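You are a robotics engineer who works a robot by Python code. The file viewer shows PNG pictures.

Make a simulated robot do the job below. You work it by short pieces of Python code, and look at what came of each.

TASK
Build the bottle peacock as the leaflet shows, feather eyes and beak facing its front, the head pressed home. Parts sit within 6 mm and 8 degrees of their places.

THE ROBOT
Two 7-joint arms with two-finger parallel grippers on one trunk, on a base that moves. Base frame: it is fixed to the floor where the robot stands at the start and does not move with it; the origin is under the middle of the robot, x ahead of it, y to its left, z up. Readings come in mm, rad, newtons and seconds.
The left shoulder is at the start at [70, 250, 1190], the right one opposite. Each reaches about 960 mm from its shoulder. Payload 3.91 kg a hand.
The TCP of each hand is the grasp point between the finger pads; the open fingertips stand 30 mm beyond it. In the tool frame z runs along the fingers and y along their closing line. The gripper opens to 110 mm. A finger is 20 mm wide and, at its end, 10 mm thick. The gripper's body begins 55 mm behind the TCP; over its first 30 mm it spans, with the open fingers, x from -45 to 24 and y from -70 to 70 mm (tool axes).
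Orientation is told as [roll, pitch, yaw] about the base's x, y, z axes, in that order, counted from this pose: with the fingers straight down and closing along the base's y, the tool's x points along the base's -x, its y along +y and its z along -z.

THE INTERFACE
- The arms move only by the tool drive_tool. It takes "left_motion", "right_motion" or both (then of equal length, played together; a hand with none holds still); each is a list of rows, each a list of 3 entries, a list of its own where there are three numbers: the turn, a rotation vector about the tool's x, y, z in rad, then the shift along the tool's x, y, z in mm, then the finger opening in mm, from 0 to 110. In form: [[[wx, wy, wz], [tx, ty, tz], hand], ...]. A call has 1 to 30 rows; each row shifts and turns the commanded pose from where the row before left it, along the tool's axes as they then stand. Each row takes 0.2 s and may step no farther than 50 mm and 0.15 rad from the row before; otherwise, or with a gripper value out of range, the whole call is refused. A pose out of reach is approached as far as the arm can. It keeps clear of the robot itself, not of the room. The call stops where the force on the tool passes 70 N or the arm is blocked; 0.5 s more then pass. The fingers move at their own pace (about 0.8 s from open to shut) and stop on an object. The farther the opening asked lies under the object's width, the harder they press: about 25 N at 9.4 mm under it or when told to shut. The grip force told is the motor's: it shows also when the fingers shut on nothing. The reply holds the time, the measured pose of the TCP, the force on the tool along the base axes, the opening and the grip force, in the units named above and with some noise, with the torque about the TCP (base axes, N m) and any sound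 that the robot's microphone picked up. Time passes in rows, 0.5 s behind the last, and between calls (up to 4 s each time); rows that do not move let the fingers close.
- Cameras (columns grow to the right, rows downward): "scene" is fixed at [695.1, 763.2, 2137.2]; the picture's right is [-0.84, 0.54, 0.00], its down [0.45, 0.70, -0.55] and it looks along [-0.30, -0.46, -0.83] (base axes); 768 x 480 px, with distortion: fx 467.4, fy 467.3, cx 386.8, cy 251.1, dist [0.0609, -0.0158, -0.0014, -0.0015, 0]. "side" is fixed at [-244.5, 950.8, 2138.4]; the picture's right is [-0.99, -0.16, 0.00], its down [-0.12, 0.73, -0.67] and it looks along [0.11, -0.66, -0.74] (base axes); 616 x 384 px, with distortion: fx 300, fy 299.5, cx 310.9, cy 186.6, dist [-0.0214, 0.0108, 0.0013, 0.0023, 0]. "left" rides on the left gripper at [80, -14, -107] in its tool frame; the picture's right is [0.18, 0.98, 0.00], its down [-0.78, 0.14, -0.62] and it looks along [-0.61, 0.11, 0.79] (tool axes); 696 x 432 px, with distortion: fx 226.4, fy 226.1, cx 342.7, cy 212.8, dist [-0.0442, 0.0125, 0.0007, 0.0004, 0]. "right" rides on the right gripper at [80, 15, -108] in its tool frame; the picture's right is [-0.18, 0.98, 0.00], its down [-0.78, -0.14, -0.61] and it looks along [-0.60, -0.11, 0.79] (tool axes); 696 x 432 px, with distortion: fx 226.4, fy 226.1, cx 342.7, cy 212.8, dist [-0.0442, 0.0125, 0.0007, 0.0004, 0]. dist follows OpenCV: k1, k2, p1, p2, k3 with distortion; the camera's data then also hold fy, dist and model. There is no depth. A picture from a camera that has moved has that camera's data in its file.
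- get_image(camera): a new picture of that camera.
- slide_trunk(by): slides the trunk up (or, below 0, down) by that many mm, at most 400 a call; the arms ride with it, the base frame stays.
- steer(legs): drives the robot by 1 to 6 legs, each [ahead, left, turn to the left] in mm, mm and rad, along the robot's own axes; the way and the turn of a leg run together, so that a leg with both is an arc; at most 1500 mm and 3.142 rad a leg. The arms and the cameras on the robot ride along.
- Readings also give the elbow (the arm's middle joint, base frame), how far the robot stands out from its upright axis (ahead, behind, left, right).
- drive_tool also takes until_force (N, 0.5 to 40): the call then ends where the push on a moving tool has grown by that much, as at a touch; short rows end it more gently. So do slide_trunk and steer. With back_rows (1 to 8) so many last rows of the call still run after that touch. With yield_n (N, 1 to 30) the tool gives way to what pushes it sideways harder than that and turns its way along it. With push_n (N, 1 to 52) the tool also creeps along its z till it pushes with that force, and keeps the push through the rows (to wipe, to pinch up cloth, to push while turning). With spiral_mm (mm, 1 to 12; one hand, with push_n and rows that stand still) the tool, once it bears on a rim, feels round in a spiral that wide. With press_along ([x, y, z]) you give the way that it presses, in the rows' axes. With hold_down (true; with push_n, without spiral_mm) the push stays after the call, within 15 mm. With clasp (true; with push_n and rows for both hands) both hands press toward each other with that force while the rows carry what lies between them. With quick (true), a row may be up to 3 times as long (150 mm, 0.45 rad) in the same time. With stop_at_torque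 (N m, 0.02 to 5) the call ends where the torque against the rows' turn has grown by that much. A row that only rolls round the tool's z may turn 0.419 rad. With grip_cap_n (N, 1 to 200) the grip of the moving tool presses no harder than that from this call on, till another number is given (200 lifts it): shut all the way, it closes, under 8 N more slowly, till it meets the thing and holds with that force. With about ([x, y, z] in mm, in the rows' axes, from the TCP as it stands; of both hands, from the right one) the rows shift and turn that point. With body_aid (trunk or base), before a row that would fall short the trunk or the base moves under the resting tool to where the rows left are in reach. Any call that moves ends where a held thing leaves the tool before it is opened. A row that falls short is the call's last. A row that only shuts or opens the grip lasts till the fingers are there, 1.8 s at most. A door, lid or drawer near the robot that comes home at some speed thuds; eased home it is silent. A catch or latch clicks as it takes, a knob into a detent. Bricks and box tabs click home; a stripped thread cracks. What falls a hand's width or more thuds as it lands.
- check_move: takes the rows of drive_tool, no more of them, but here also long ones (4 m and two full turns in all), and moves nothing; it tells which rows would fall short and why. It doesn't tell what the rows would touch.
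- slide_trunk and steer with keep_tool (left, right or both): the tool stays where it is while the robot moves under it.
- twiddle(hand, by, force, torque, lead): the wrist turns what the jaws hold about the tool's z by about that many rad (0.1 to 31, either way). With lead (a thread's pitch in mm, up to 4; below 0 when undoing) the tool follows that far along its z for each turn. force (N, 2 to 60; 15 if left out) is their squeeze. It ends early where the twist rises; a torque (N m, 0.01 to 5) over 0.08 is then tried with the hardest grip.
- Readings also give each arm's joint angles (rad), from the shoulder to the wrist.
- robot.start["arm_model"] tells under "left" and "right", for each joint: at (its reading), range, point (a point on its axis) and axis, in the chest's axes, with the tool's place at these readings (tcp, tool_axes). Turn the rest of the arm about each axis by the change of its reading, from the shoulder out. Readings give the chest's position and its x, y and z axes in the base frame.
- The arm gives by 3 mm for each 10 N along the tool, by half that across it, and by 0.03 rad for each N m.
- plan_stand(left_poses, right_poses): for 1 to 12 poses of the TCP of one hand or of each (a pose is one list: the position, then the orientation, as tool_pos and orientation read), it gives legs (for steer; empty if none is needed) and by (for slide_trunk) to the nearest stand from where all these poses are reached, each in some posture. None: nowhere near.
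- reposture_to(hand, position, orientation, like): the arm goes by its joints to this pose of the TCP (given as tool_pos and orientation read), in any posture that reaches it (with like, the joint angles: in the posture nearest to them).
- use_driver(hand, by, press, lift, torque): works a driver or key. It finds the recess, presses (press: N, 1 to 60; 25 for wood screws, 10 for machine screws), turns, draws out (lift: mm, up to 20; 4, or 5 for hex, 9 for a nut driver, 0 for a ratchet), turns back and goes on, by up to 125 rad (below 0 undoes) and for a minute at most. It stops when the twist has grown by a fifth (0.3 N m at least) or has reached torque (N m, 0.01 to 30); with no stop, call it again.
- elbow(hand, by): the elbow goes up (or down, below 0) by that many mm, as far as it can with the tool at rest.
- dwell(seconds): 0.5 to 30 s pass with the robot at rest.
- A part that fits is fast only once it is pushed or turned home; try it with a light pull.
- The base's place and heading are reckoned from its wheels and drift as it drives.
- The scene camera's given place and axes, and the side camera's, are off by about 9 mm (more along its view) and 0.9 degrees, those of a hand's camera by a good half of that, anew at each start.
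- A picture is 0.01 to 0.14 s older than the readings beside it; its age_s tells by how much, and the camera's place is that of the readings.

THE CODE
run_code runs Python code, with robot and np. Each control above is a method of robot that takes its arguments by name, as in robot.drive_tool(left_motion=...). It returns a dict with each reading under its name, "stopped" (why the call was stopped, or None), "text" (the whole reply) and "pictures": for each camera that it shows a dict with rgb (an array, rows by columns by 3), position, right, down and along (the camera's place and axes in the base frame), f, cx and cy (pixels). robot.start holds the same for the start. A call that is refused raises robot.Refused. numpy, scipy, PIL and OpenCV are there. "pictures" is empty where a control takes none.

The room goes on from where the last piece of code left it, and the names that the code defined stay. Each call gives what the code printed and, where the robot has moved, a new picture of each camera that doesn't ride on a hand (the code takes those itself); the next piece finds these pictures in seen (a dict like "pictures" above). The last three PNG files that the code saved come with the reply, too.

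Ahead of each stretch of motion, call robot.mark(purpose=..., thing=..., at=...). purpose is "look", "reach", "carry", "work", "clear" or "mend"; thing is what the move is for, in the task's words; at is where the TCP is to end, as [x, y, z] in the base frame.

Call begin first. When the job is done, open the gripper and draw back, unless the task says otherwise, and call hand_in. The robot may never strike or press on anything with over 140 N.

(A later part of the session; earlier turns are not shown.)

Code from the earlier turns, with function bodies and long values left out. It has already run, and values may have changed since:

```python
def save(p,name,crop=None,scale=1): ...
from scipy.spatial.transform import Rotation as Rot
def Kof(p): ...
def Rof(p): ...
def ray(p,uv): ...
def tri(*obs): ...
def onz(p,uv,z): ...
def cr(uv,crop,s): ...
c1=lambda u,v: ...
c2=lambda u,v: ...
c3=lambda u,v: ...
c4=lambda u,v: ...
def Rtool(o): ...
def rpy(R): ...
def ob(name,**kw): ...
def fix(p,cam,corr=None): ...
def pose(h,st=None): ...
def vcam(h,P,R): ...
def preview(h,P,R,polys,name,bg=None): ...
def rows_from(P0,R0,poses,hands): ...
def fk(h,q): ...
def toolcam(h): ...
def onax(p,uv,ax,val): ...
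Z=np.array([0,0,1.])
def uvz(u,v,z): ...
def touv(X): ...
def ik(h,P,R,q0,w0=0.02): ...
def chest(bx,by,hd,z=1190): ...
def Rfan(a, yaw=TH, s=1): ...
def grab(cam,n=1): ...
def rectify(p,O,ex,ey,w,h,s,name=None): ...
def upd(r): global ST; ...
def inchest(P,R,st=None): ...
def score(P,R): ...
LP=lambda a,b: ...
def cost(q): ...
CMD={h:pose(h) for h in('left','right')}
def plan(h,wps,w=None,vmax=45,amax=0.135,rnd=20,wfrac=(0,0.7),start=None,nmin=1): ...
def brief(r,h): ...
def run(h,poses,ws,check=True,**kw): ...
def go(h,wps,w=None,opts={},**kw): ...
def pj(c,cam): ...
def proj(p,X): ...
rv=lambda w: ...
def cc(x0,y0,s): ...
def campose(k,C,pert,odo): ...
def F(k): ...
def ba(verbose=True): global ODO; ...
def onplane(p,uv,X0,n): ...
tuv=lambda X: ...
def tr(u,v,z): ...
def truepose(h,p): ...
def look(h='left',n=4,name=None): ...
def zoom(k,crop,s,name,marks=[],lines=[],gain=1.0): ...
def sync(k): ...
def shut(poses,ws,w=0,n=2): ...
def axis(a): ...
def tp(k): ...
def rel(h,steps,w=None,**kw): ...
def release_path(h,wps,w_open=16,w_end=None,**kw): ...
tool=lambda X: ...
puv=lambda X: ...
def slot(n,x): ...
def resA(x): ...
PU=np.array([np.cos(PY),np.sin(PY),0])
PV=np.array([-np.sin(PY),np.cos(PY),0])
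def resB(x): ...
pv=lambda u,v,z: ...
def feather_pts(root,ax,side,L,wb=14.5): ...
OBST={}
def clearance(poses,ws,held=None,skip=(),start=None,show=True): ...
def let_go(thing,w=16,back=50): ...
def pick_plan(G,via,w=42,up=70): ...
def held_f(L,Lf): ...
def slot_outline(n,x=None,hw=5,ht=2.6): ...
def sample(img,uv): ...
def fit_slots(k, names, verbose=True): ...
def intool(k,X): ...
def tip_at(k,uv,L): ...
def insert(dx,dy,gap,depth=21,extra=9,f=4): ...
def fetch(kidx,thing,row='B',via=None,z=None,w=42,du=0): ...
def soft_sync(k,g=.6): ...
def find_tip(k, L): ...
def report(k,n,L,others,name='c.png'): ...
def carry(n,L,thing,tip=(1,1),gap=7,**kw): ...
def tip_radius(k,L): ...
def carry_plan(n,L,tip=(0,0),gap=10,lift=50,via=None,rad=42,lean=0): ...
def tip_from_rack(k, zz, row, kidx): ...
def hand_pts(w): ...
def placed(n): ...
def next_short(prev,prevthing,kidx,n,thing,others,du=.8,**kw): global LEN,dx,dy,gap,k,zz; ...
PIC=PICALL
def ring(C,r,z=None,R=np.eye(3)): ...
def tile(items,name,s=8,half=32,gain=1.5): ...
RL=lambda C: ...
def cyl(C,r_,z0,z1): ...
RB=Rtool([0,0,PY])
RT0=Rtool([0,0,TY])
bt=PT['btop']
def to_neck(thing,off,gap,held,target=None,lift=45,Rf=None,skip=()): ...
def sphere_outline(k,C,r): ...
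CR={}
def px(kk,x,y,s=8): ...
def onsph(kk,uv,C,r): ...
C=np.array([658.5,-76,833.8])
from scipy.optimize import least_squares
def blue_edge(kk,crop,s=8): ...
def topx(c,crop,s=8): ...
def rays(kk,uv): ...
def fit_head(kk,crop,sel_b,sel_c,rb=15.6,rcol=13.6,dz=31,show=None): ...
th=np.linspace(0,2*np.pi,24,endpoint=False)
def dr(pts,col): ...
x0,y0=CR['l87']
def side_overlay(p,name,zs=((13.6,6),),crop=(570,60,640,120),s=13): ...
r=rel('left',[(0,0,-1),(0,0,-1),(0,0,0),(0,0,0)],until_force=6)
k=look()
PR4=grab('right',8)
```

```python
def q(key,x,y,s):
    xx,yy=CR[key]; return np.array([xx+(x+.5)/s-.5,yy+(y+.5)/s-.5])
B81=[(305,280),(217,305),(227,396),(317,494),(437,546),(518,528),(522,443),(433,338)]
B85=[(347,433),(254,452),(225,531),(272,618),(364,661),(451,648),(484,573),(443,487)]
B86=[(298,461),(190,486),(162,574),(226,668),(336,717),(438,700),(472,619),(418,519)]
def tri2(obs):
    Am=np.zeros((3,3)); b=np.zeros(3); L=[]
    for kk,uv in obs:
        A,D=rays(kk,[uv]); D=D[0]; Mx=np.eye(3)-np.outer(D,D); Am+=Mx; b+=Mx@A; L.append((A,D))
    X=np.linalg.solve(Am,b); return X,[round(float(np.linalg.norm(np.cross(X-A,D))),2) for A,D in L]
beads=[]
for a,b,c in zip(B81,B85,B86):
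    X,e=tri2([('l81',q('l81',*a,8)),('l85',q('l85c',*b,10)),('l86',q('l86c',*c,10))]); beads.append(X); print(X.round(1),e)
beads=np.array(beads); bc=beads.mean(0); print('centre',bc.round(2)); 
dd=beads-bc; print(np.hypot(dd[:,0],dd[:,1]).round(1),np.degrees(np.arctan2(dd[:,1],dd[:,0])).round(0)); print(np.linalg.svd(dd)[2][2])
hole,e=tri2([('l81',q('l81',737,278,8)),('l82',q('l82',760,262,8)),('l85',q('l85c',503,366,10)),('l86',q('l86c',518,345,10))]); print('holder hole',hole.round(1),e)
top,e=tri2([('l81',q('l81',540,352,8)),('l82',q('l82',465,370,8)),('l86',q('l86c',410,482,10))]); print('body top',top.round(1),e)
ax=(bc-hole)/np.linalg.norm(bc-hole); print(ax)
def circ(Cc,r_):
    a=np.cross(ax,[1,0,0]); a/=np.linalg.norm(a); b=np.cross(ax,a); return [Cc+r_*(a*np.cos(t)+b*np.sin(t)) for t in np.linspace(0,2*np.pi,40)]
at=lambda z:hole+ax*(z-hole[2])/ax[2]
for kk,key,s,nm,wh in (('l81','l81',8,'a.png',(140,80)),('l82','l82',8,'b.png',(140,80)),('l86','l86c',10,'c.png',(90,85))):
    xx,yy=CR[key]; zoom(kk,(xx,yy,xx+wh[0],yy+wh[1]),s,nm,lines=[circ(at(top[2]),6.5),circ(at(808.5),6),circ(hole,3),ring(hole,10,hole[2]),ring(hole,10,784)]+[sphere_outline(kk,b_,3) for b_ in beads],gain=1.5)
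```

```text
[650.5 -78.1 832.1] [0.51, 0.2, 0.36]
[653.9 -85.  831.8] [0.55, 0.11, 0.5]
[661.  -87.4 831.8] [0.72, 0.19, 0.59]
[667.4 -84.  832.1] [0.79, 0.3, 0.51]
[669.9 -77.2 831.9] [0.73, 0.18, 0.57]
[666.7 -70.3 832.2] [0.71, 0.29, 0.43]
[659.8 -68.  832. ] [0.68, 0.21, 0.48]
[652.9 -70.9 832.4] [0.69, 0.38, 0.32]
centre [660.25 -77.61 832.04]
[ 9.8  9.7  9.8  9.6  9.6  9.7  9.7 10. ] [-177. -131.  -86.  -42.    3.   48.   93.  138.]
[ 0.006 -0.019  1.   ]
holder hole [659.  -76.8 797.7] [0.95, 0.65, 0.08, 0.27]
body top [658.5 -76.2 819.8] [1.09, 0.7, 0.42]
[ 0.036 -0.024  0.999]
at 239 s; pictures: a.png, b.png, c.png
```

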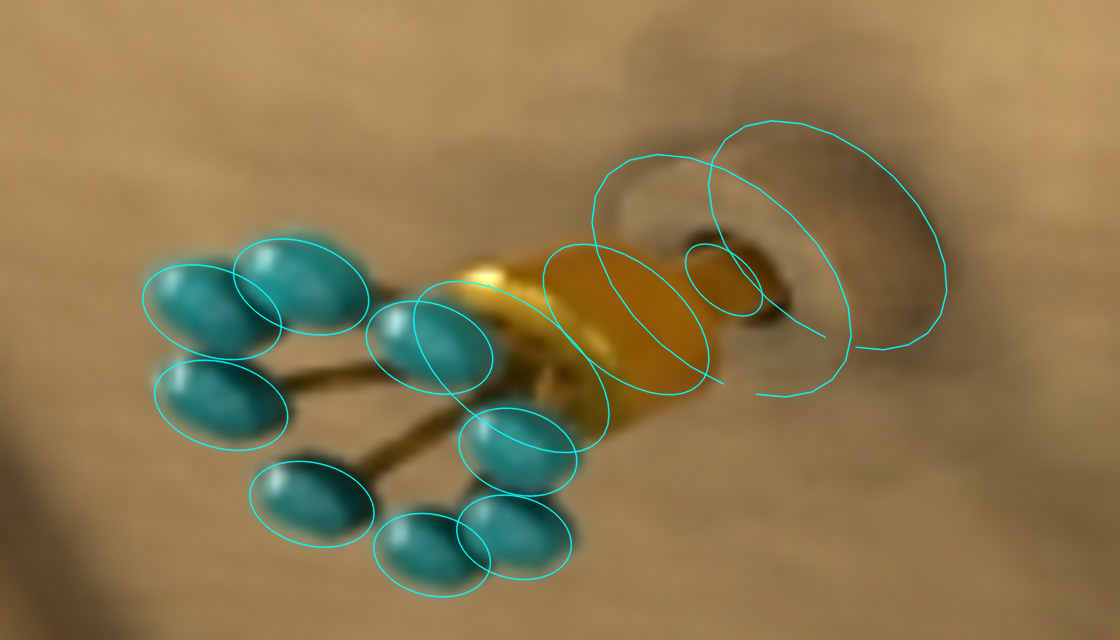

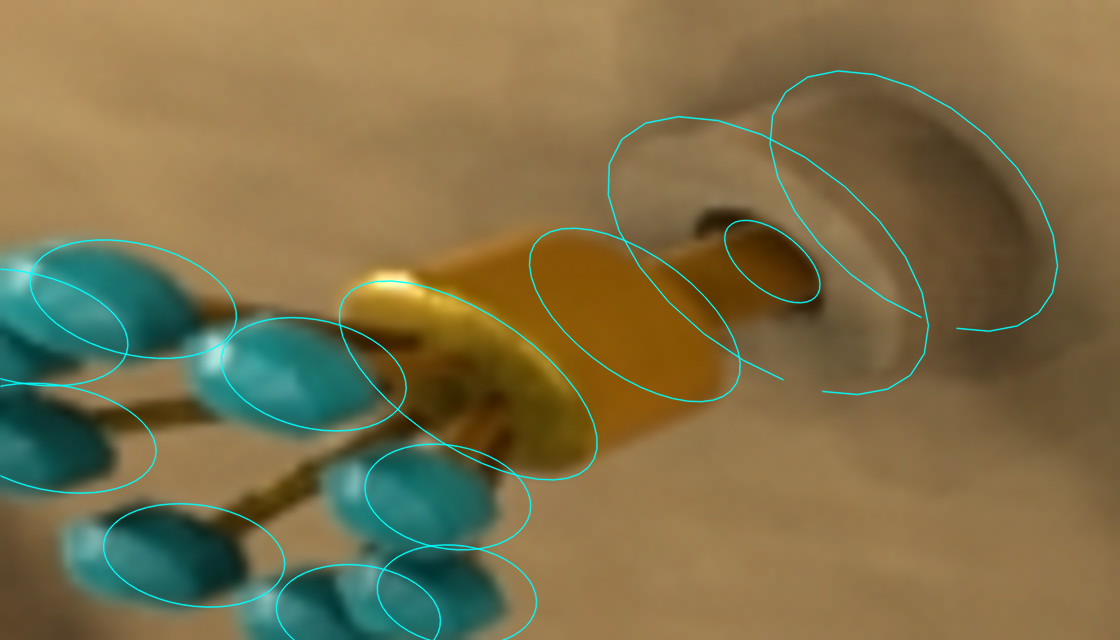

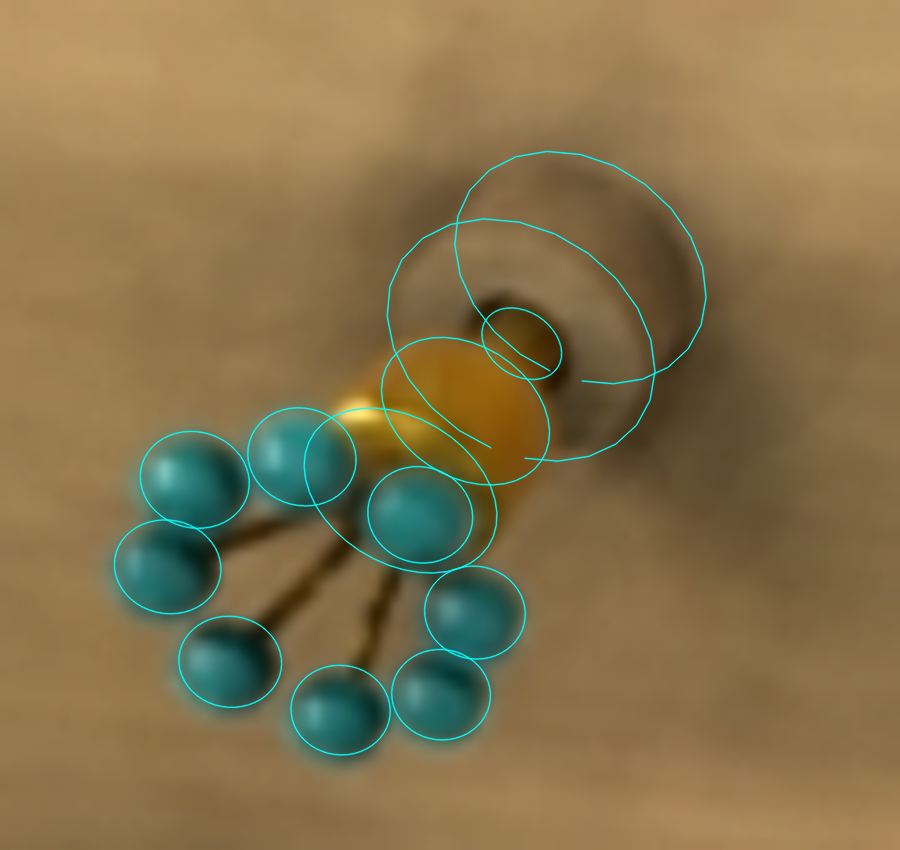

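```python
CMD['left']=((pose('left')[0]+PIC[k][1]['tool'][0])/2,CMD['left'][1])
r=let_go('head',48,50)
HB=np.array([bt[0]+.4,bt[1]+.2,bt[2]+31]); 
u_=np.random.default_rng(0).normal(size=(500,3)); u_/=np.linalg.norm(u_,axis=1)[:,None]
OBST['phead']=np.vstack([HB+16*u_,[HB-PU*t for t in np.arange(15,33,2.)]])
RC0=rv(np.array([0,0,np.radians(22.5)]))@RT0; RC1=rv(np.array([0,0,np.radians(22.5)]))@RB
P0,R0=CMD['left']
g=np.array([659.7,-77.2,841.]); hov=g+Z*32
M=(P0+hov)/2; M[2]=985
poses,ws=plan('left',[(P0-PU*50+Z*3,R0),(M,Rot.from_matrix([R0,RC0]).mean().as_matrix()),(hov+Z*35,RC0),(hov,RC0)],w=44,rnd=25)
res=clearance(poses,ws); assert all(v[0]>5 for v in res.values())
robot.mark(purpose='reach',thing='crest',at=g.round().tolist())
r=run('left',poses,ws); k=look(n=6)
c=proj(F(k),at(818)); xx,yy=int(c[0])-45,int(c[1])-45; CR[k]=(xx,yy); print(intool(k,bc),intool(k,hole))
zoom(k,(xx,yy,xx+90,yy+85),10,'a.png',lines=[ring(hole,9,hole[2])]+[sphere_outline(k,b_,3) for b_ in beads],gain=1.5)
PR5=grab('right',8); save(PR5,'c.png',(490,0,650,140),6); side_overlay(PR5,'b.png',((13.6,0),(15.6,31),(4,45)))
```

```text
left t 240.8 stop: None pos [ 989.4  135.1 1015. ] err [-2.8 -0.8 -1.3] rot err [ 0.  0. -0.] F [-0.6, -0.8, -0.1] T [-0.02, 0.02, 0.03] w 48.1 grip 0.1 q [ 1.17  1.52 -1.44  1.63 -1.61  1.29 -2.25]
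    ["left joints allow a turn about the tool's z of: [0.698, -5.236]"]
clear {('hand', 'crest'): (9.0, 11), ('hand', 'phead'): (20.0, 0)}
left t 243.7 stop: None pos [659.  -75.8 872.3] err [-0.7  1.4 -0.7] rot err [ 0.004 -0.    -0.006] F [0.2, 0.7, 1.0] T [0.05, -0.01, -0.01] w 44.3 grip 0.0 q [ 0.87  1.05 -1.66  2.24 -2.3   1.28 -0.73]
    ["left joints allow a turn about the tool's z of: [2.618, -4.712]"]
l92 cam-derived TCP [657.4 -76.7 872.1] - cmd [-2.3  0.5 -0.9] rot [ 0.004  0.002 -0.005] - reading [-1.6 -0.9 -0.2]
[-2.206 -2.203 40.093] [-1.445 -1.083 74.475]
shift [ 0.07 -0.16]
at 244 s; pictures: scene, side, a.png, c.png, b.png
```

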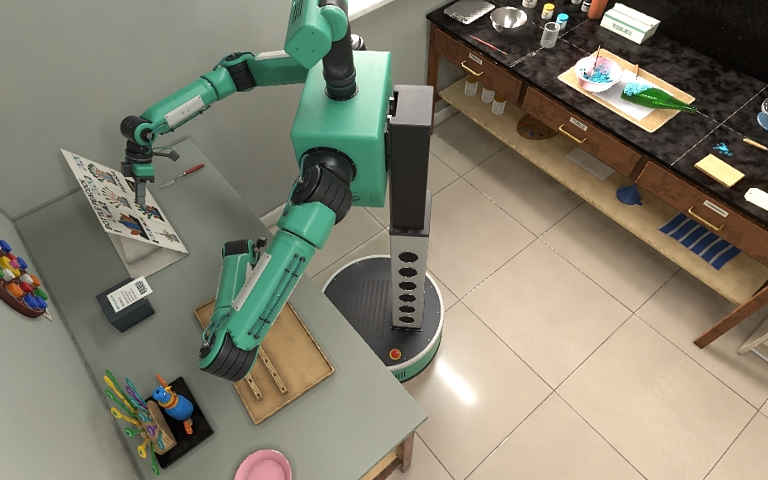

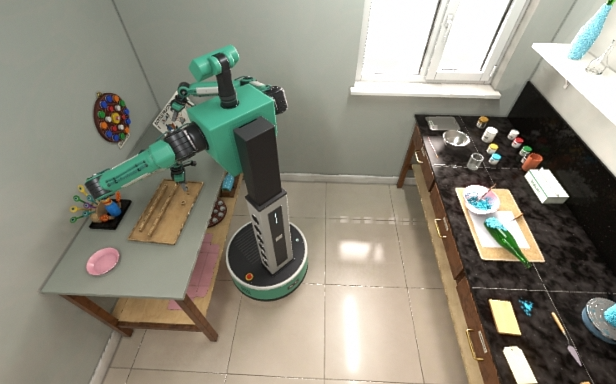

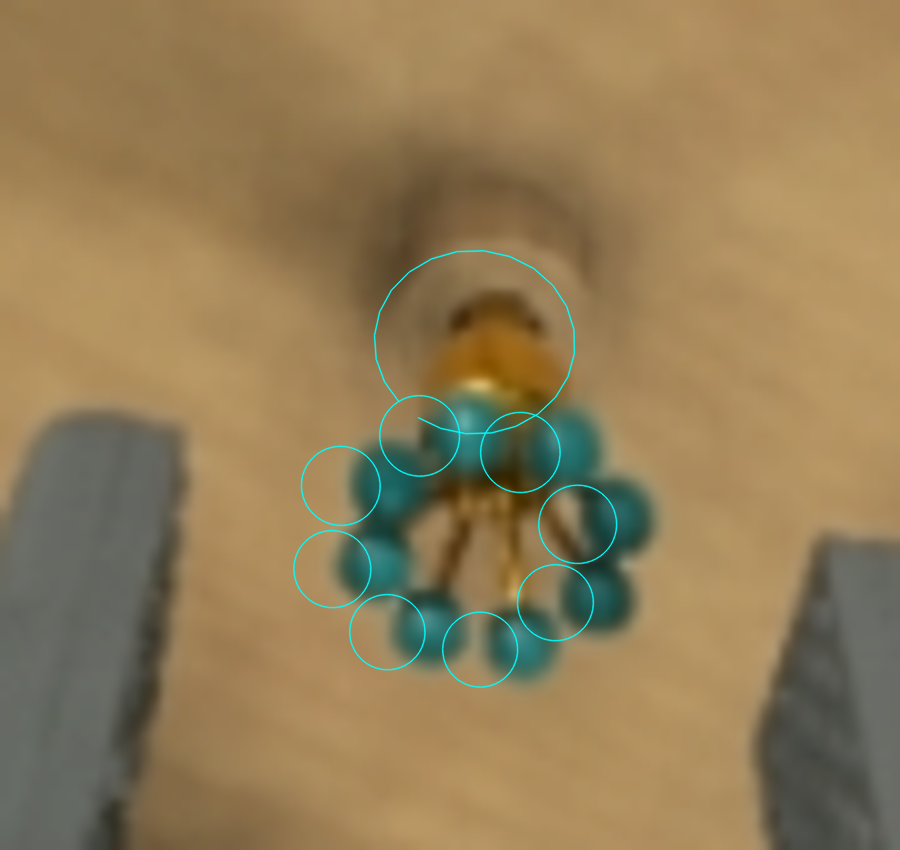

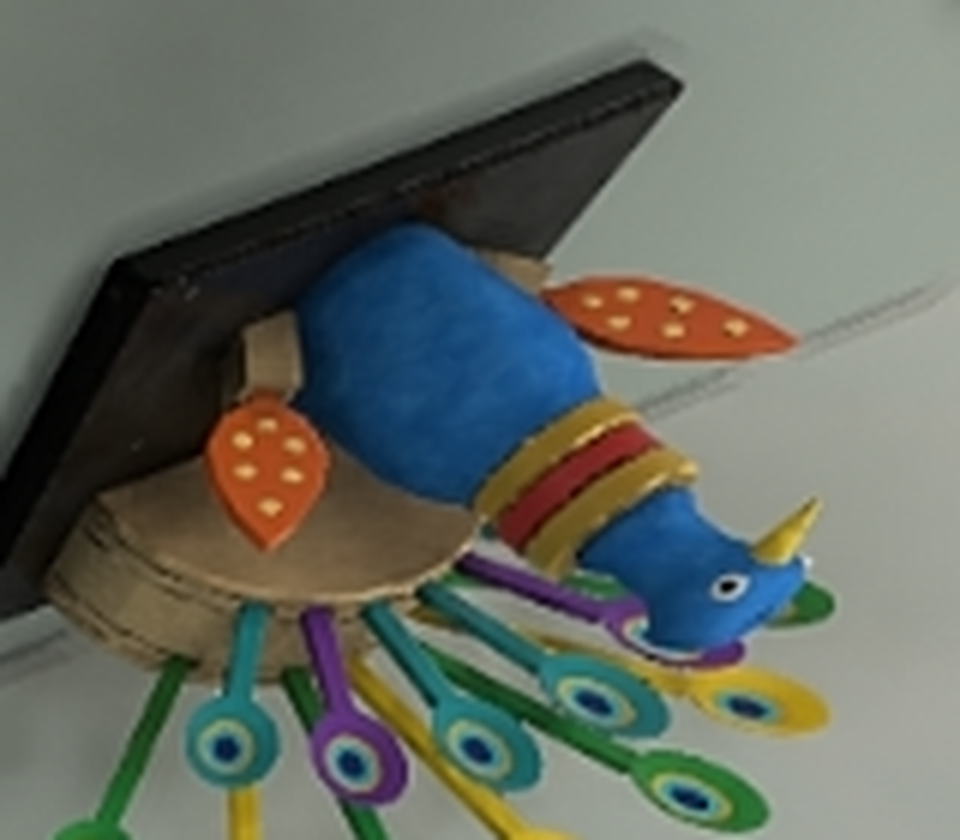

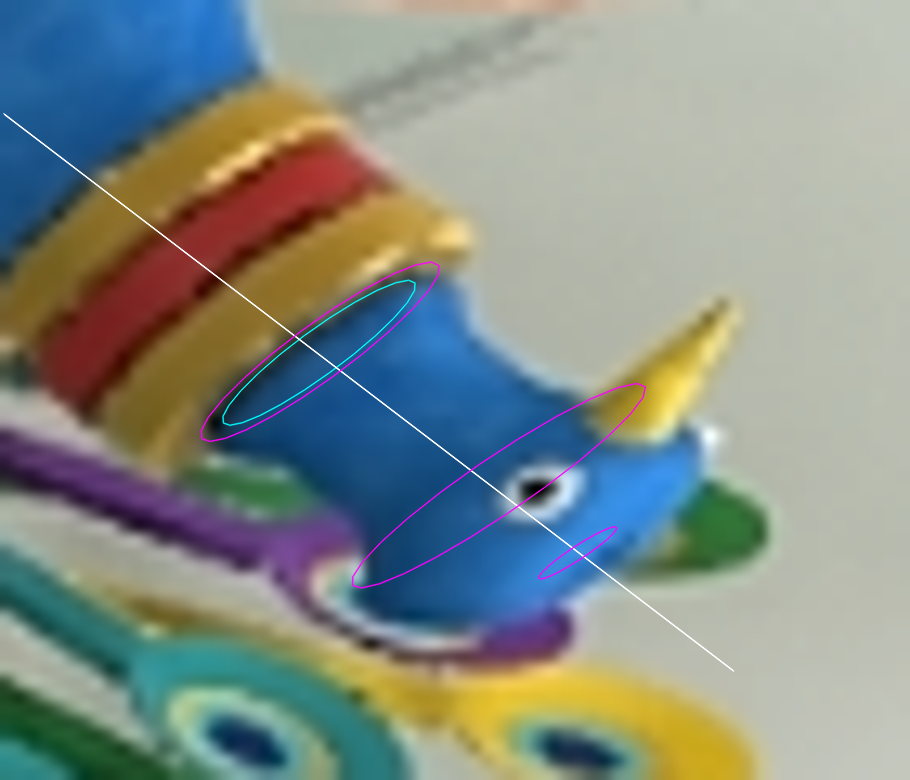

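```python
bp=[(469,433),(391,483),(374,567),(429,630),(522,645),(598,598),(617,520),(562,448)]
Xs=np.array([onz(F(k),q(k,*b,10),832) for b in bp]); t=intool(k,Xs.mean(0)); print(t, [np.round(intool(k,x)[:2]-t[:2],1) for x in Xs])
soft_sync(k,.8)
P,R=CMD['left']
tgt=P+R@np.array([t[0]+.2,t[1]-.1,0]); tgt[2]=841
poses,ws=plan('left',[(tgt,RC0)],w=40,vmax=18); poses,ws=shut(poses,ws,0,2)
r=run('left',poses,ws,grip_cap_n=10); k=look(n=6)
P,R=PIC[k][1]['tool']; c=proj(F(k),P+R@np.array([0,0,22])); xx,yy=int(c[0])-45,int(c[1])-45; CR[k]=(xx,yy)
zoom(k,(xx,yy,xx+90,yy+85),10,'a.png',marks=[P+R@np.array([0,0,z]) for z in (9,23,33,44,55)],gain=1.5)
```

```text
[-1.333  1.112 40.149] [array([ 9. , -3.6]), array([ 3.7, -8.7]), array([-3.9, -8.9]), array([-8.9, -3.7]), array([-9. ,  3.8]), array([-3.5,  8.9]), array([3.7, 8.9]), array([9. , 3.5])]
left t 246.2 stop: None pos [659.7 -74.8 841.8] err [0.6 0.2 0.8] rot err [-0.005  0.001  0.004] F [0.0, 0.3, -0.2] T [0.0, 0.0, 0.04] w 24.1 grip 9.7 q [ 0.82  1.04 -1.67  2.17 -2.35  1.22 -0.72]
    ["left joints allow a turn about the tool's z of: [2.618, -4.538]"]
l93 cam-derived TCP [658.9 -75.5 843.4] - cmd [-0.2 -0.5  2.4] rot [-0.007 -0.002  0.005] - reading [-0.8 -0.7  1.6]
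at 246 s; pictures: scene, side, a.png
```

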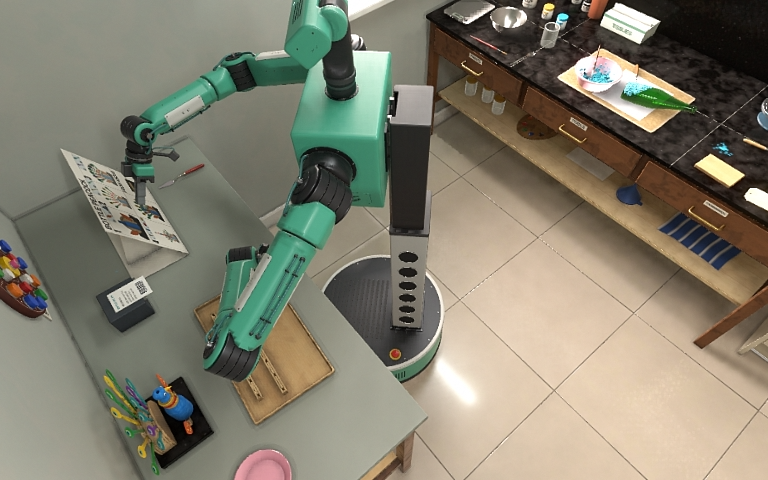

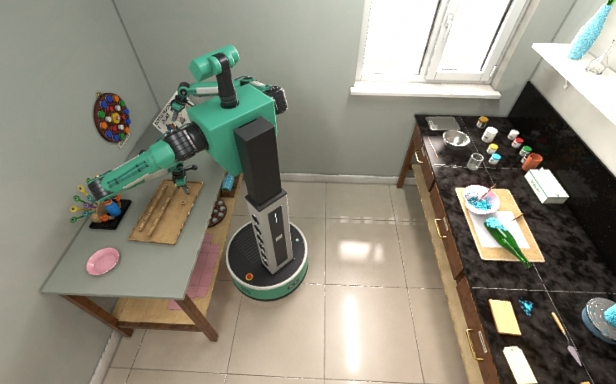

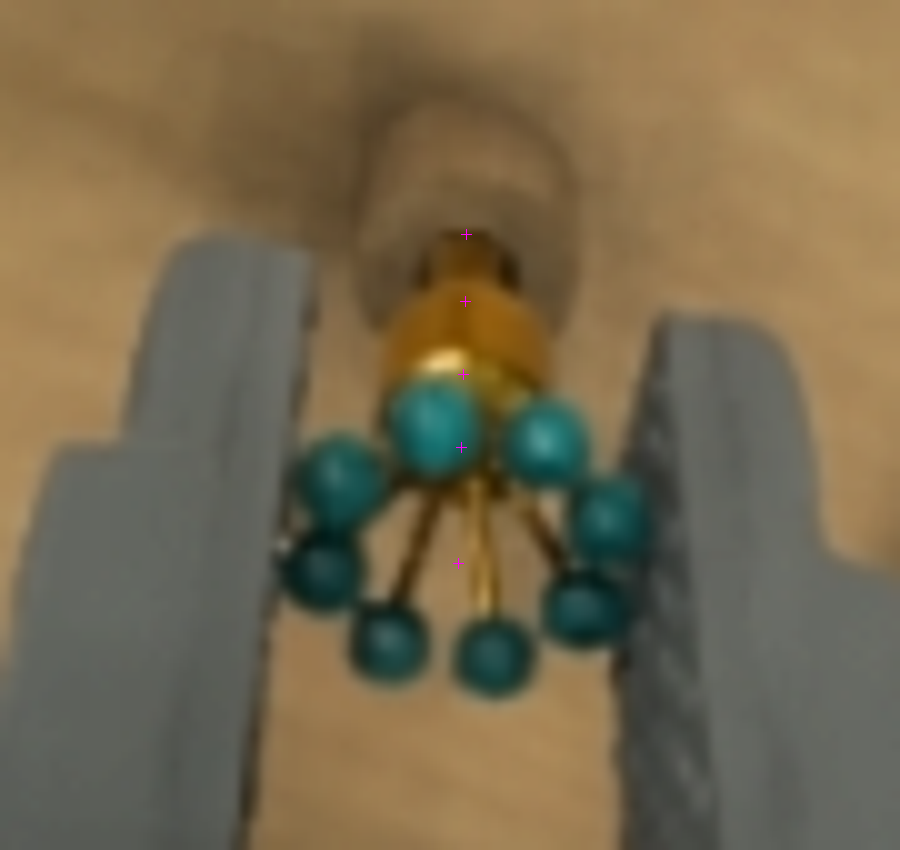

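```python
def fit_beads(kk,bp,key=None,s=10):
    P,R=PIC[kk][1]['tool']; A,D=rays(kk,[q(key or kk,*b,s) for b in bp]); A=R.T@(A-P); D=D@R
    an=np.radians(-22.5-45*np.arange(8))
    def res(x):
        Q=x[:3]+(rv(x[3:6])@np.array([9.7*np.cos(an),9.7*np.sin(an),0*an])).T
        return np.cross(Q-A,D).ravel()
    s_=least_squares(res,[0,0,10,0,0,0]); print('beads in tool',s_.x[:3].round(2),'rot deg',np.degrees(s_.x[3:]).round(1),np.std(s_.fun).round(2)); return s_.x
bx=fit_beads(k,[(434,425),(340,481),(322,570),(389,644),(494,657),(585,608),(609,519),(545,442)])
soft_sync(k,.6)
crest_held=np.array([[.6+r_*np.cos(t),r_*np.sin(t),z] for r_,z in ((12.7,10),(6,24),(6,34),(3,46),(3,58)) for t in th])
OBST.pop('crest')
ht=np.array([bt[0]+.5,bt[1]+.2,bt[2]+45])
k=to_neck('crest',(.6,.2,58),6,crest_held,target=ht,lift=55,Rf=RC1)
P,R=PIC[k][1]['tool']; print(intool(k,ht))
c=proj(F(k),P+R@np.array([0,0,40])); xx,yy=int(c[0])-40,int(c[1])-42; CR[k]=(xx,yy)
zoom(k,(xx,yy,xx+80,yy+85),11,'a.png',gain=1.5)
zoom(k,(xx,yy,xx+80,yy+85),11,'b.png',lines=[ring(ht,4,ht[2]),sphere_outline(k,HB,15.6)],marks=[P+R@np.array([.6,.2,z]) for z in (10,24,34,46,58)],gain=1.5)
PR6=grab('right',8); side_overlay(PR6,'c.png',((4,45),),crop=(595,80,665,140))
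```

```text
beads in tool [ 0.6   0.31 10.22] rot deg [ 1.3 -0.7  0.2] 0.04
clear {('held', 'phead'): (4.2, 13)}
Traceback (most recent call last):
  File "code118", line 13, in <module>
    k=to_neck('crest',(.6,.2,58),6,crest_held,target=ht,lift=55,Rf=RC1)
  File "code85", line 8, in to_neck
    res=clearance(poses,ws,held,skip=skip); assert all(v[0]>5 for v in res.values())
                                                   ~~~^^^^^^^^^^^^^^^^^^^^^^^^^^^^^^
AssertionError
at 246 s; pictures: none, as the robot has not moved
```

```python
k=to_neck('crest',(.6,.2,58),7.5,crest_held,target=ht,lift=55,Rf=RC1)
P,R=PIC[k][1]['tool']; print(intool(k,ht))
c=proj(F(k),P+R@np.array([0,0,40])); xx,yy=int(c[0])-40,int(c[1])-42; CR[k]=(xx,yy)
zoom(k,(xx,yy,xx+80,yy+85),11,'a.png',gain=1.5)
zoom(k,(xx,yy,xx+80,yy+85),11,'b.png',lines=[ring(ht,4,ht[2]),sphere_outline(k,HB,15.6)],marks=[P+R@np.array([.6,.2,z]) for z in (10,24,34,46,58)],gain=1.5)
PR6=grab('right',8); side_overlay(PR6,'c.png',((4,45),),crop=(595,80,665,140))
```

```text
clear {('held', 'phead'): (5.7, 13)}
left t 249.6 stop: None pos [ 989.8  135.5 1039.1] err [-1.4 -0.5  0. ] rot err [ 0.001 -0.    -0.003] F [-0.4, 0.0, 0.9] T [-0.02, 0.03, -0.01] w 24.1 grip 9.6 q [ 1.09  1.53 -1.31  1.65 -1.61  1.35 -1.86]
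    ["left joints allow a turn about the tool's z of: [1.047, -4.712]"]
l94 cam-derived TCP [ 989.9  135.7 1042.1] - cmd [-1.3 -0.3  3. ] rot [ 0.     0.    -0.002] - reading [0.1 0.2 3. ]
[-0.708 -0.204 68.499]
shift [ 0.22 -0.13]
at 250 s; pictures: scene, side, a.png, b.png, c.png
```

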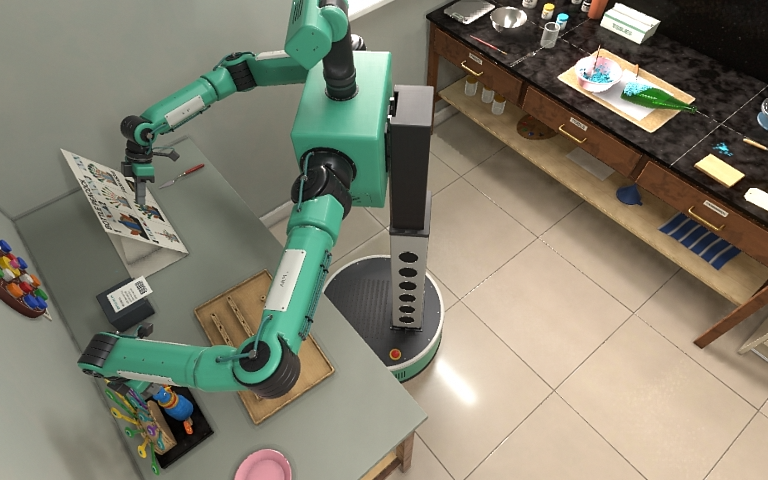

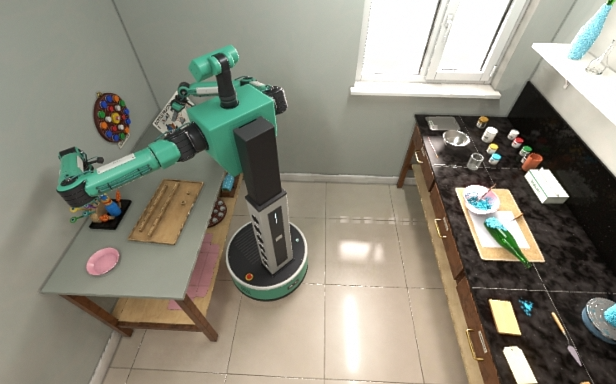

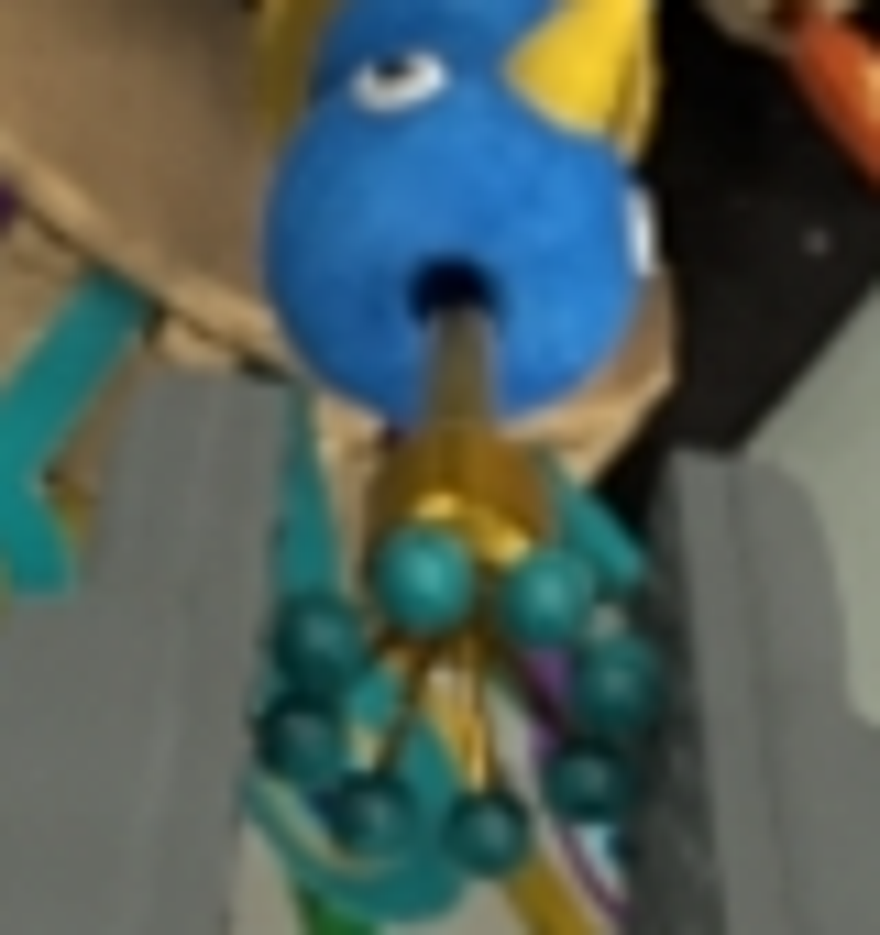

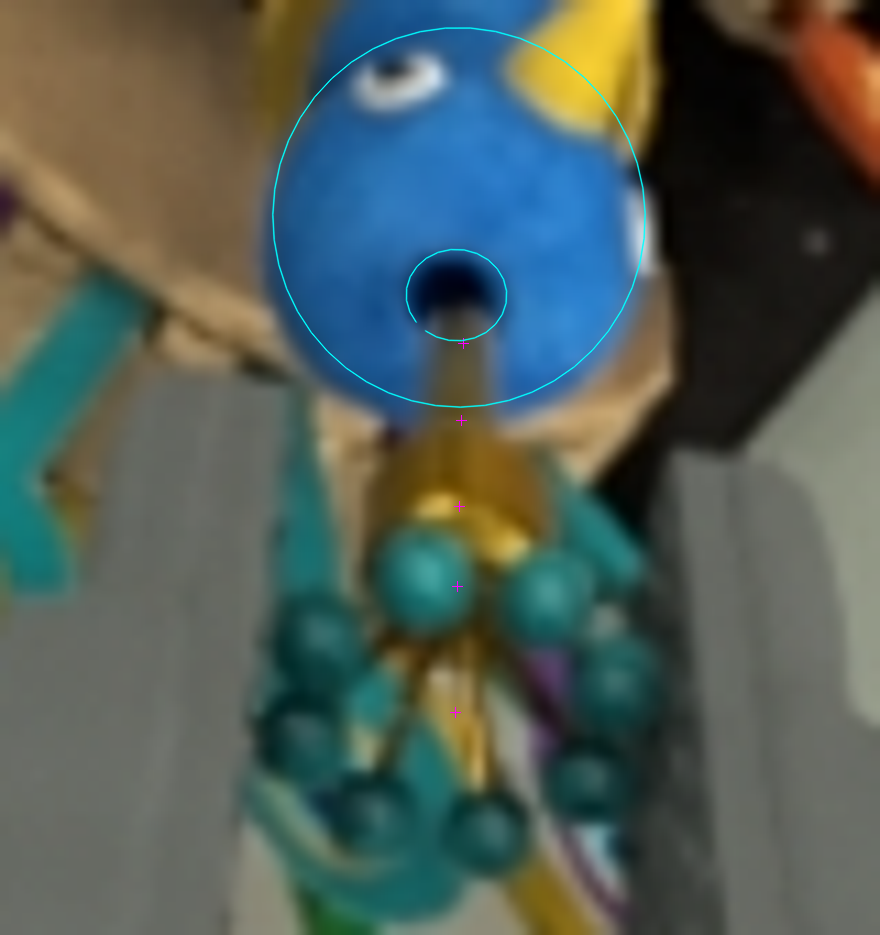

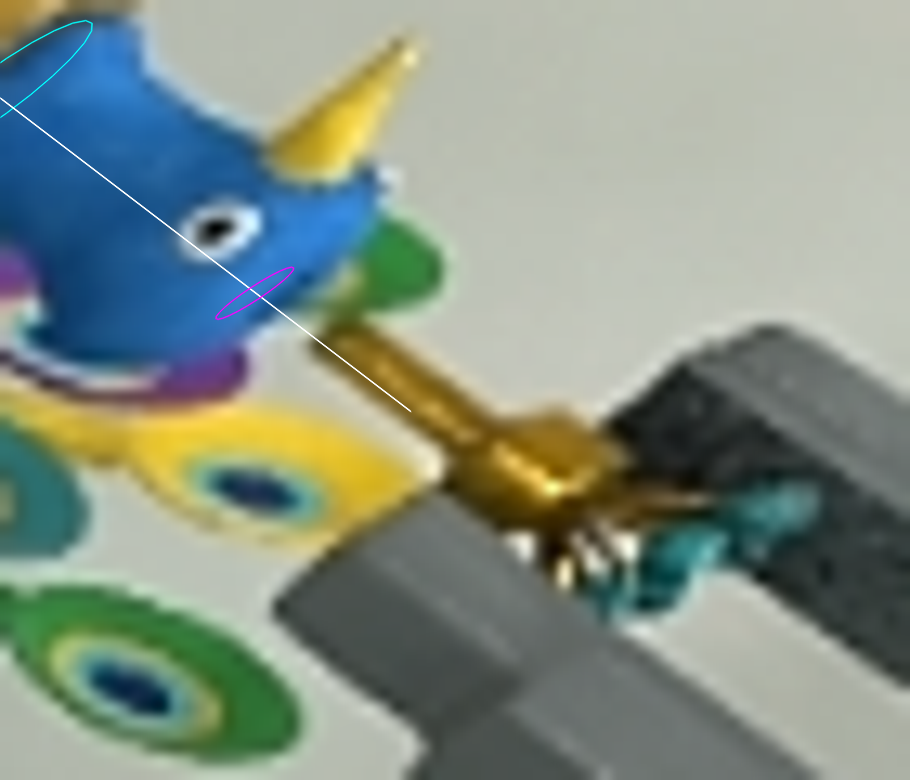

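```python
soft_sync(k,.7)
robot.mark(purpose='carry',thing='crest',at=[991,136,1008])
r,k=insert(-1.5,-.45,8,depth=25,extra=4,f=2.5)
P,R=PIC[k][1]['tool']; print(intool(k,ht))
zoom(k,(xx,yy,xx+80,yy+85),10,'a.png',gain=1.5)
PR7=grab('right',8); side_overlay(PR7,'c.png',((4,45),),crop=(585,70,655,130))
```

```text
left t 252.0 stop: stopped in row 9 (left hand): the force on the tool changed by as much as was asked; the commanded pose now lies on the row's line, as far along as the tool got pos [ 994.   134.4 1013.3] err [ 2.2 -1.6 11.2] rot err [ 0.001 -0.    -0.002] F [0.0, 0.1, 1.3] T [0.03, 0.0, 0.02] w 23.4 grip 10.0 q [ 1.05  1.51 -1.32  1.62 -1.62  1.3  -1.86]
    ["left joints allow a turn about the tool's z of: [1.047, -4.712]", "stopped in row 9 (left hand): the force on the tool changed by as much as was asked; the commanded pose now lies on the row's line, as far along as the tool got"]
l95 cam-derived TCP [ 992.7  136.  1013.7] - cmd [-1.3  1.6  0.4] rot [-0.001  0.     0.002] - reading [-1.3  1.6  0.4]
went [-2.5 -1.9 26.6] depth past gap 18.6
[ 1.929  0.858 40.152]
shift [ 0.27 -0.09]
at 252 s; pictures: scene, side, a.png, c.png
```

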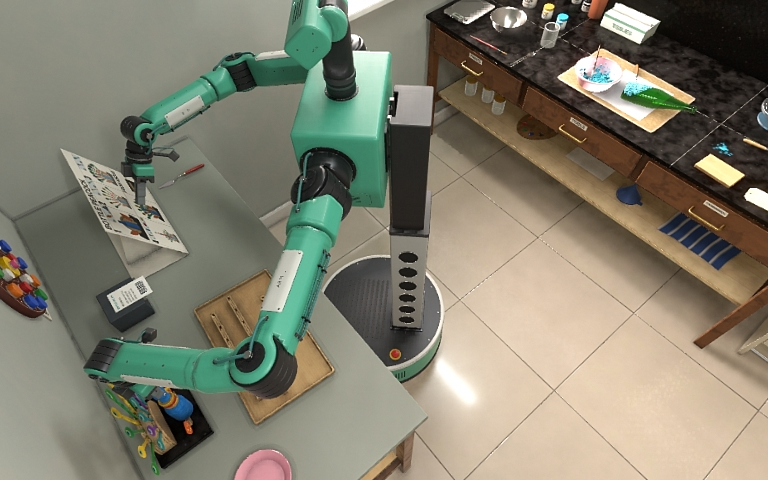

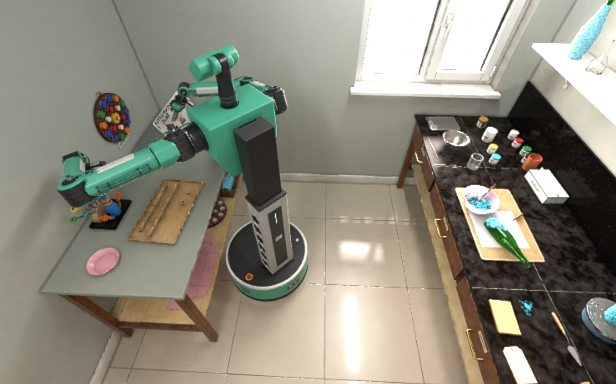

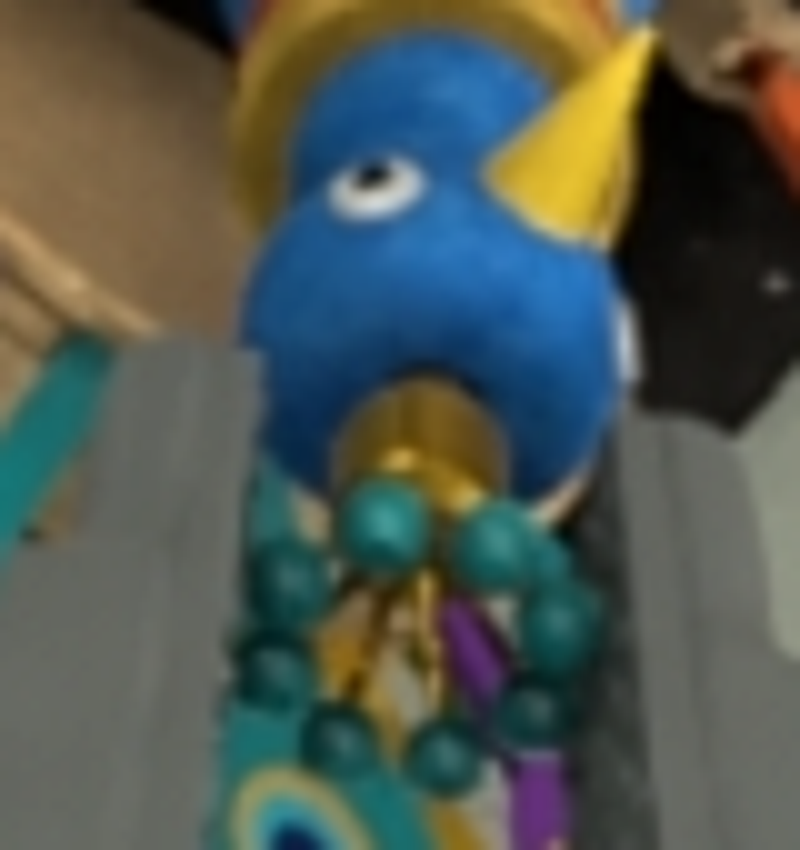

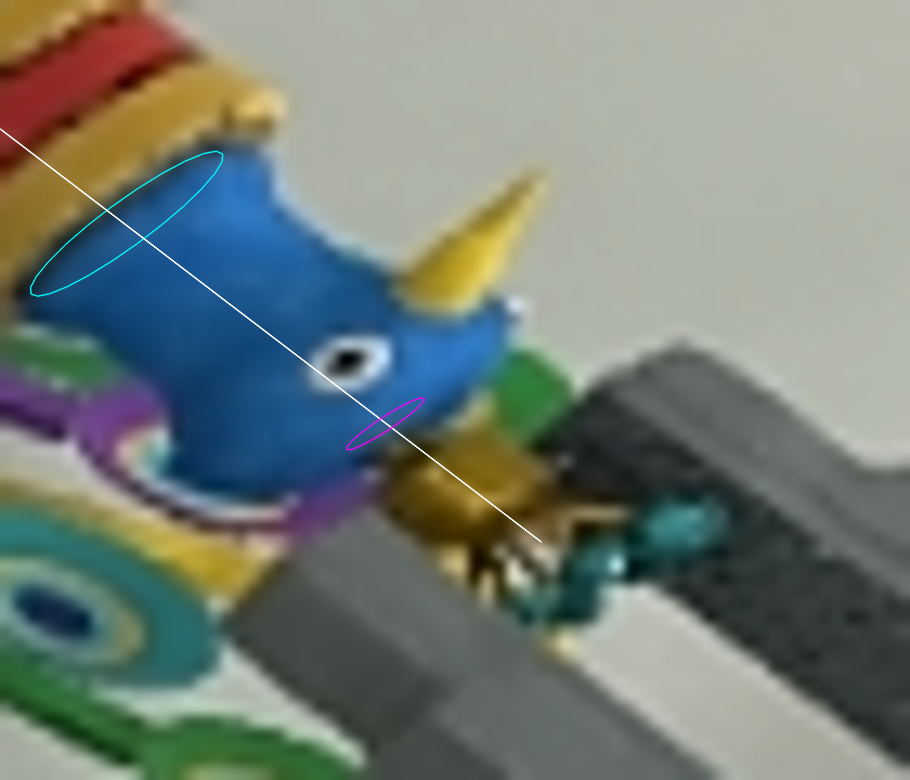

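```python
CMD['left']=((pose('left')[0]+PIC[k][1]['tool'][0])/2,RC1)
r=rel('left',[(.9,.7,.5)]+[(0,0,1.5)]*5,until_force=3); k=look()
P,R=PIC[k][1]['tool']; print(intool(k,ht))
zoom(k,(xx,yy,xx+80,yy+85),10,'a.png',gain=1.5)
PR8=grab('right',8); side_overlay(PR8,'c.png',((4,45),),crop=(585,70,655,130))
```

```text
left t 253.2 stop: stopped in row 4 (left hand): the force on the tool changed by as much as was asked; the commanded pose now lies on the row's line, as far along as the tool got pos [ 991.2  135.9 1013.6] err [-1.   0.5  8.1] rot err [ 0.001 -0.    -0.003] F [0.1, -0.8, 0.9] T [0.01, 0.01, 0.01] w 23.4 grip 10.1 q [ 1.04  1.51 -1.32  1.62 -1.62  1.3  -1.86]
    ["left joints allow a turn about the tool's z of: [1.047, -4.712]", "stopped in row 4 (left hand): the force on the tool changed by as much as was asked; the commanded pose now lies on the row's line, as far along as the tool got"]
l96 cam-derived TCP [ 991.5  135.5 1014.3] - cmd [ 0.3 -0.4  0.7] rot [-0.001  0.     0.001] - reading [ 0.3 -0.4  0.7]
[ 0.679  0.717 40.741]
shift [ 0.15 -0.08]
at 253 s; pictures: scene, side, a.png, c.png
```

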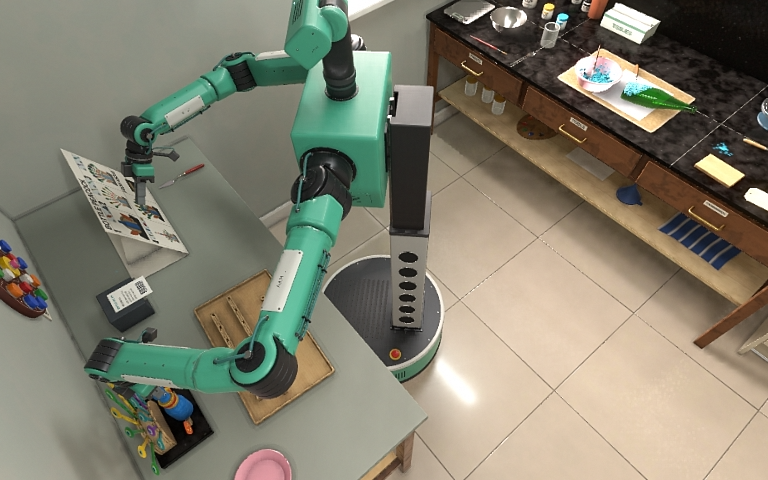

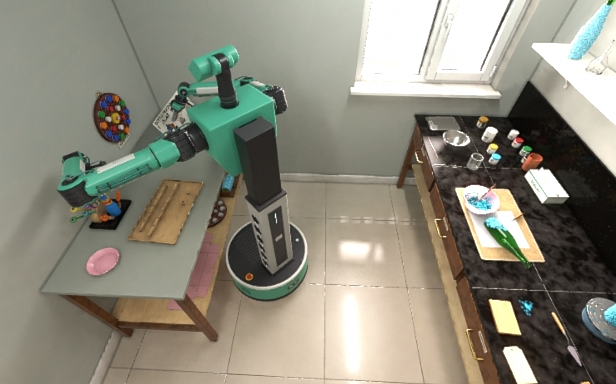

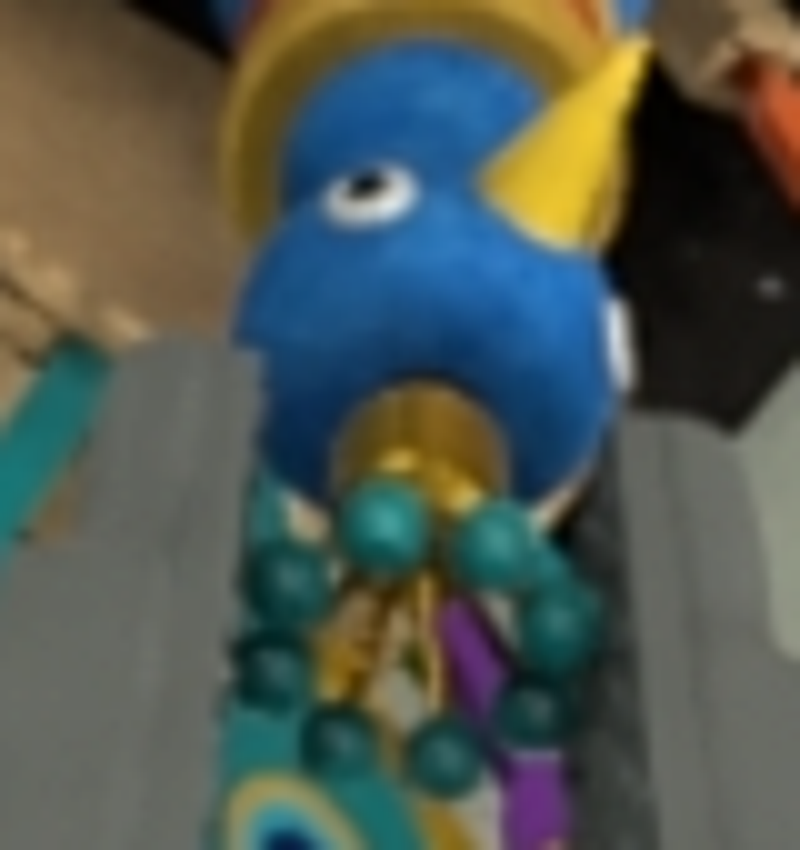

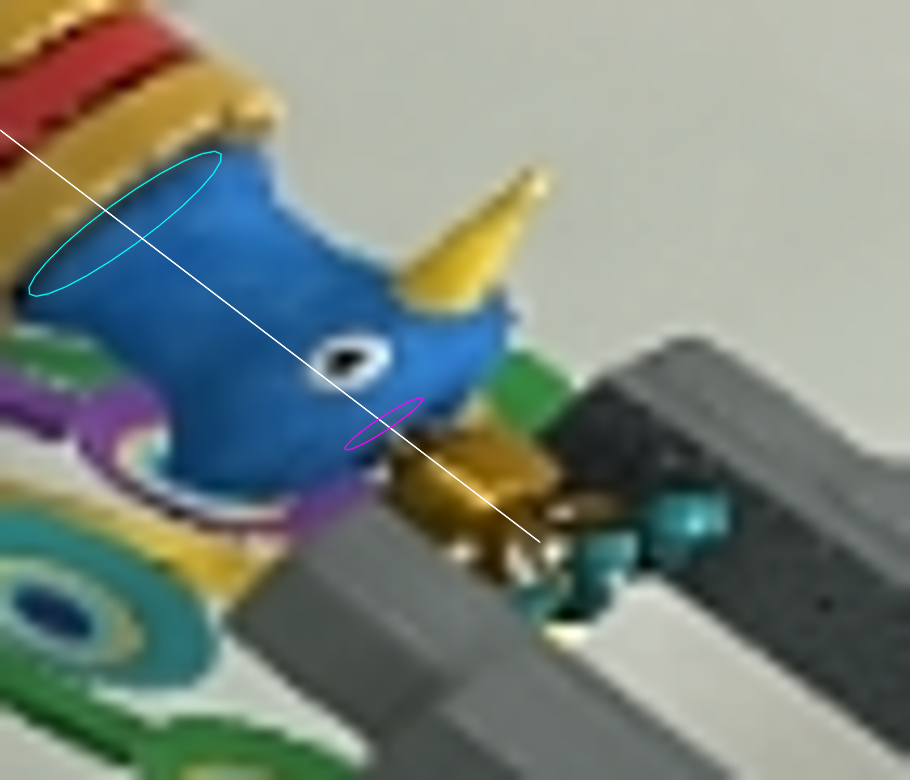

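```python
CMD['left']=((pose('left')[0]+PIC[k][1]['tool'][0])/2,CMD['left'][1])
P0,R0=CMD['left']
OBST['pcrest']=np.array([[ht[0]+r_*np.cos(t),ht[1]+r_*np.sin(t),z] for r_,z in ((12.7,1003.7),(10,1007),(6,990),(6,980)) for t in th])
Rend=rv(-PV*np.radians(30))@RB
Pend=np.array([bt[0],bt[1],1075.])-PU*135
print(Rend[:,2].round(2))
poses,ws=release_path('left',[(P0+Z*48,R0),(P0+Z*60-PU*45,Rot.from_matrix([R0,Rend]).mean([3,1]).as_matrix()),(Pend,Rend)],w_open=46,vmax=35)
res=clearance(poses[3:],ws[3:],start=poses[2]); print([ (p-P0).round().tolist() for p,_ in poses], np.round(ws))
assert all(v[0]>5 for v in res.values())
robot.mark(purpose='clear',thing='crest',at=Pend.round().tolist())
r=run('left',poses,ws); k=look(n=8)
save(PIC[k][1],'a.png',(220,40,470,260),4)
PR9=grab('right',8); save(PR9,'b.png',(490,0,696,200),5); side_overlay(PR9,'c.png',((4,45),(9.7,75)),crop=(585,70,655,130))
```

```text
[ 0.5   0.05 -0.87]
clear {('hand', 'pcrest'): (10.2, 0)}
[[0.0, 0.0, 0.0], [0.0, 0.0, 0.0], [-0.0, -0.0, 14.0], [-3.0, -0.0, 43.0], [-31.0, -3.0, 56.0], [-59.0, -6.0, 60.0], [-84.0, -9.0, 60.0], [-109.0, -12.0, 61.0], [-128.0, -14.0, 61.0], [-136.0, -15.0, 61.0]] [46. 46. 46. 46. 46. 46. 46. 46. 46. 46.]
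left t 255.9 stop: None pos [ 856.2  120.2 1073.8] err [ 0.3 -1.  -1.2] rot err [-0.003  0.001  0.004] F [0.2, 0.8, -0.5] T [0.01, 0.0, -0.02] w 45.4 grip 0.2 q [ 0.98  1.82 -1.36  2.37 -2.31  1.16 -1.55]
    ["left joints allow a turn about the tool's z of: [1.396, -4.712]"]
l97 cam-derived TCP [ 855.9  119.2 1074.9] - cmd [ 0.  -2.  -0.1] rot [-0.003 -0.     0.005] - reading [-0.3 -1.   1.1]
shift [ 0.23 -0.02]
at 256 s; pictures: scene, side, a.png, b.png, c.png
```

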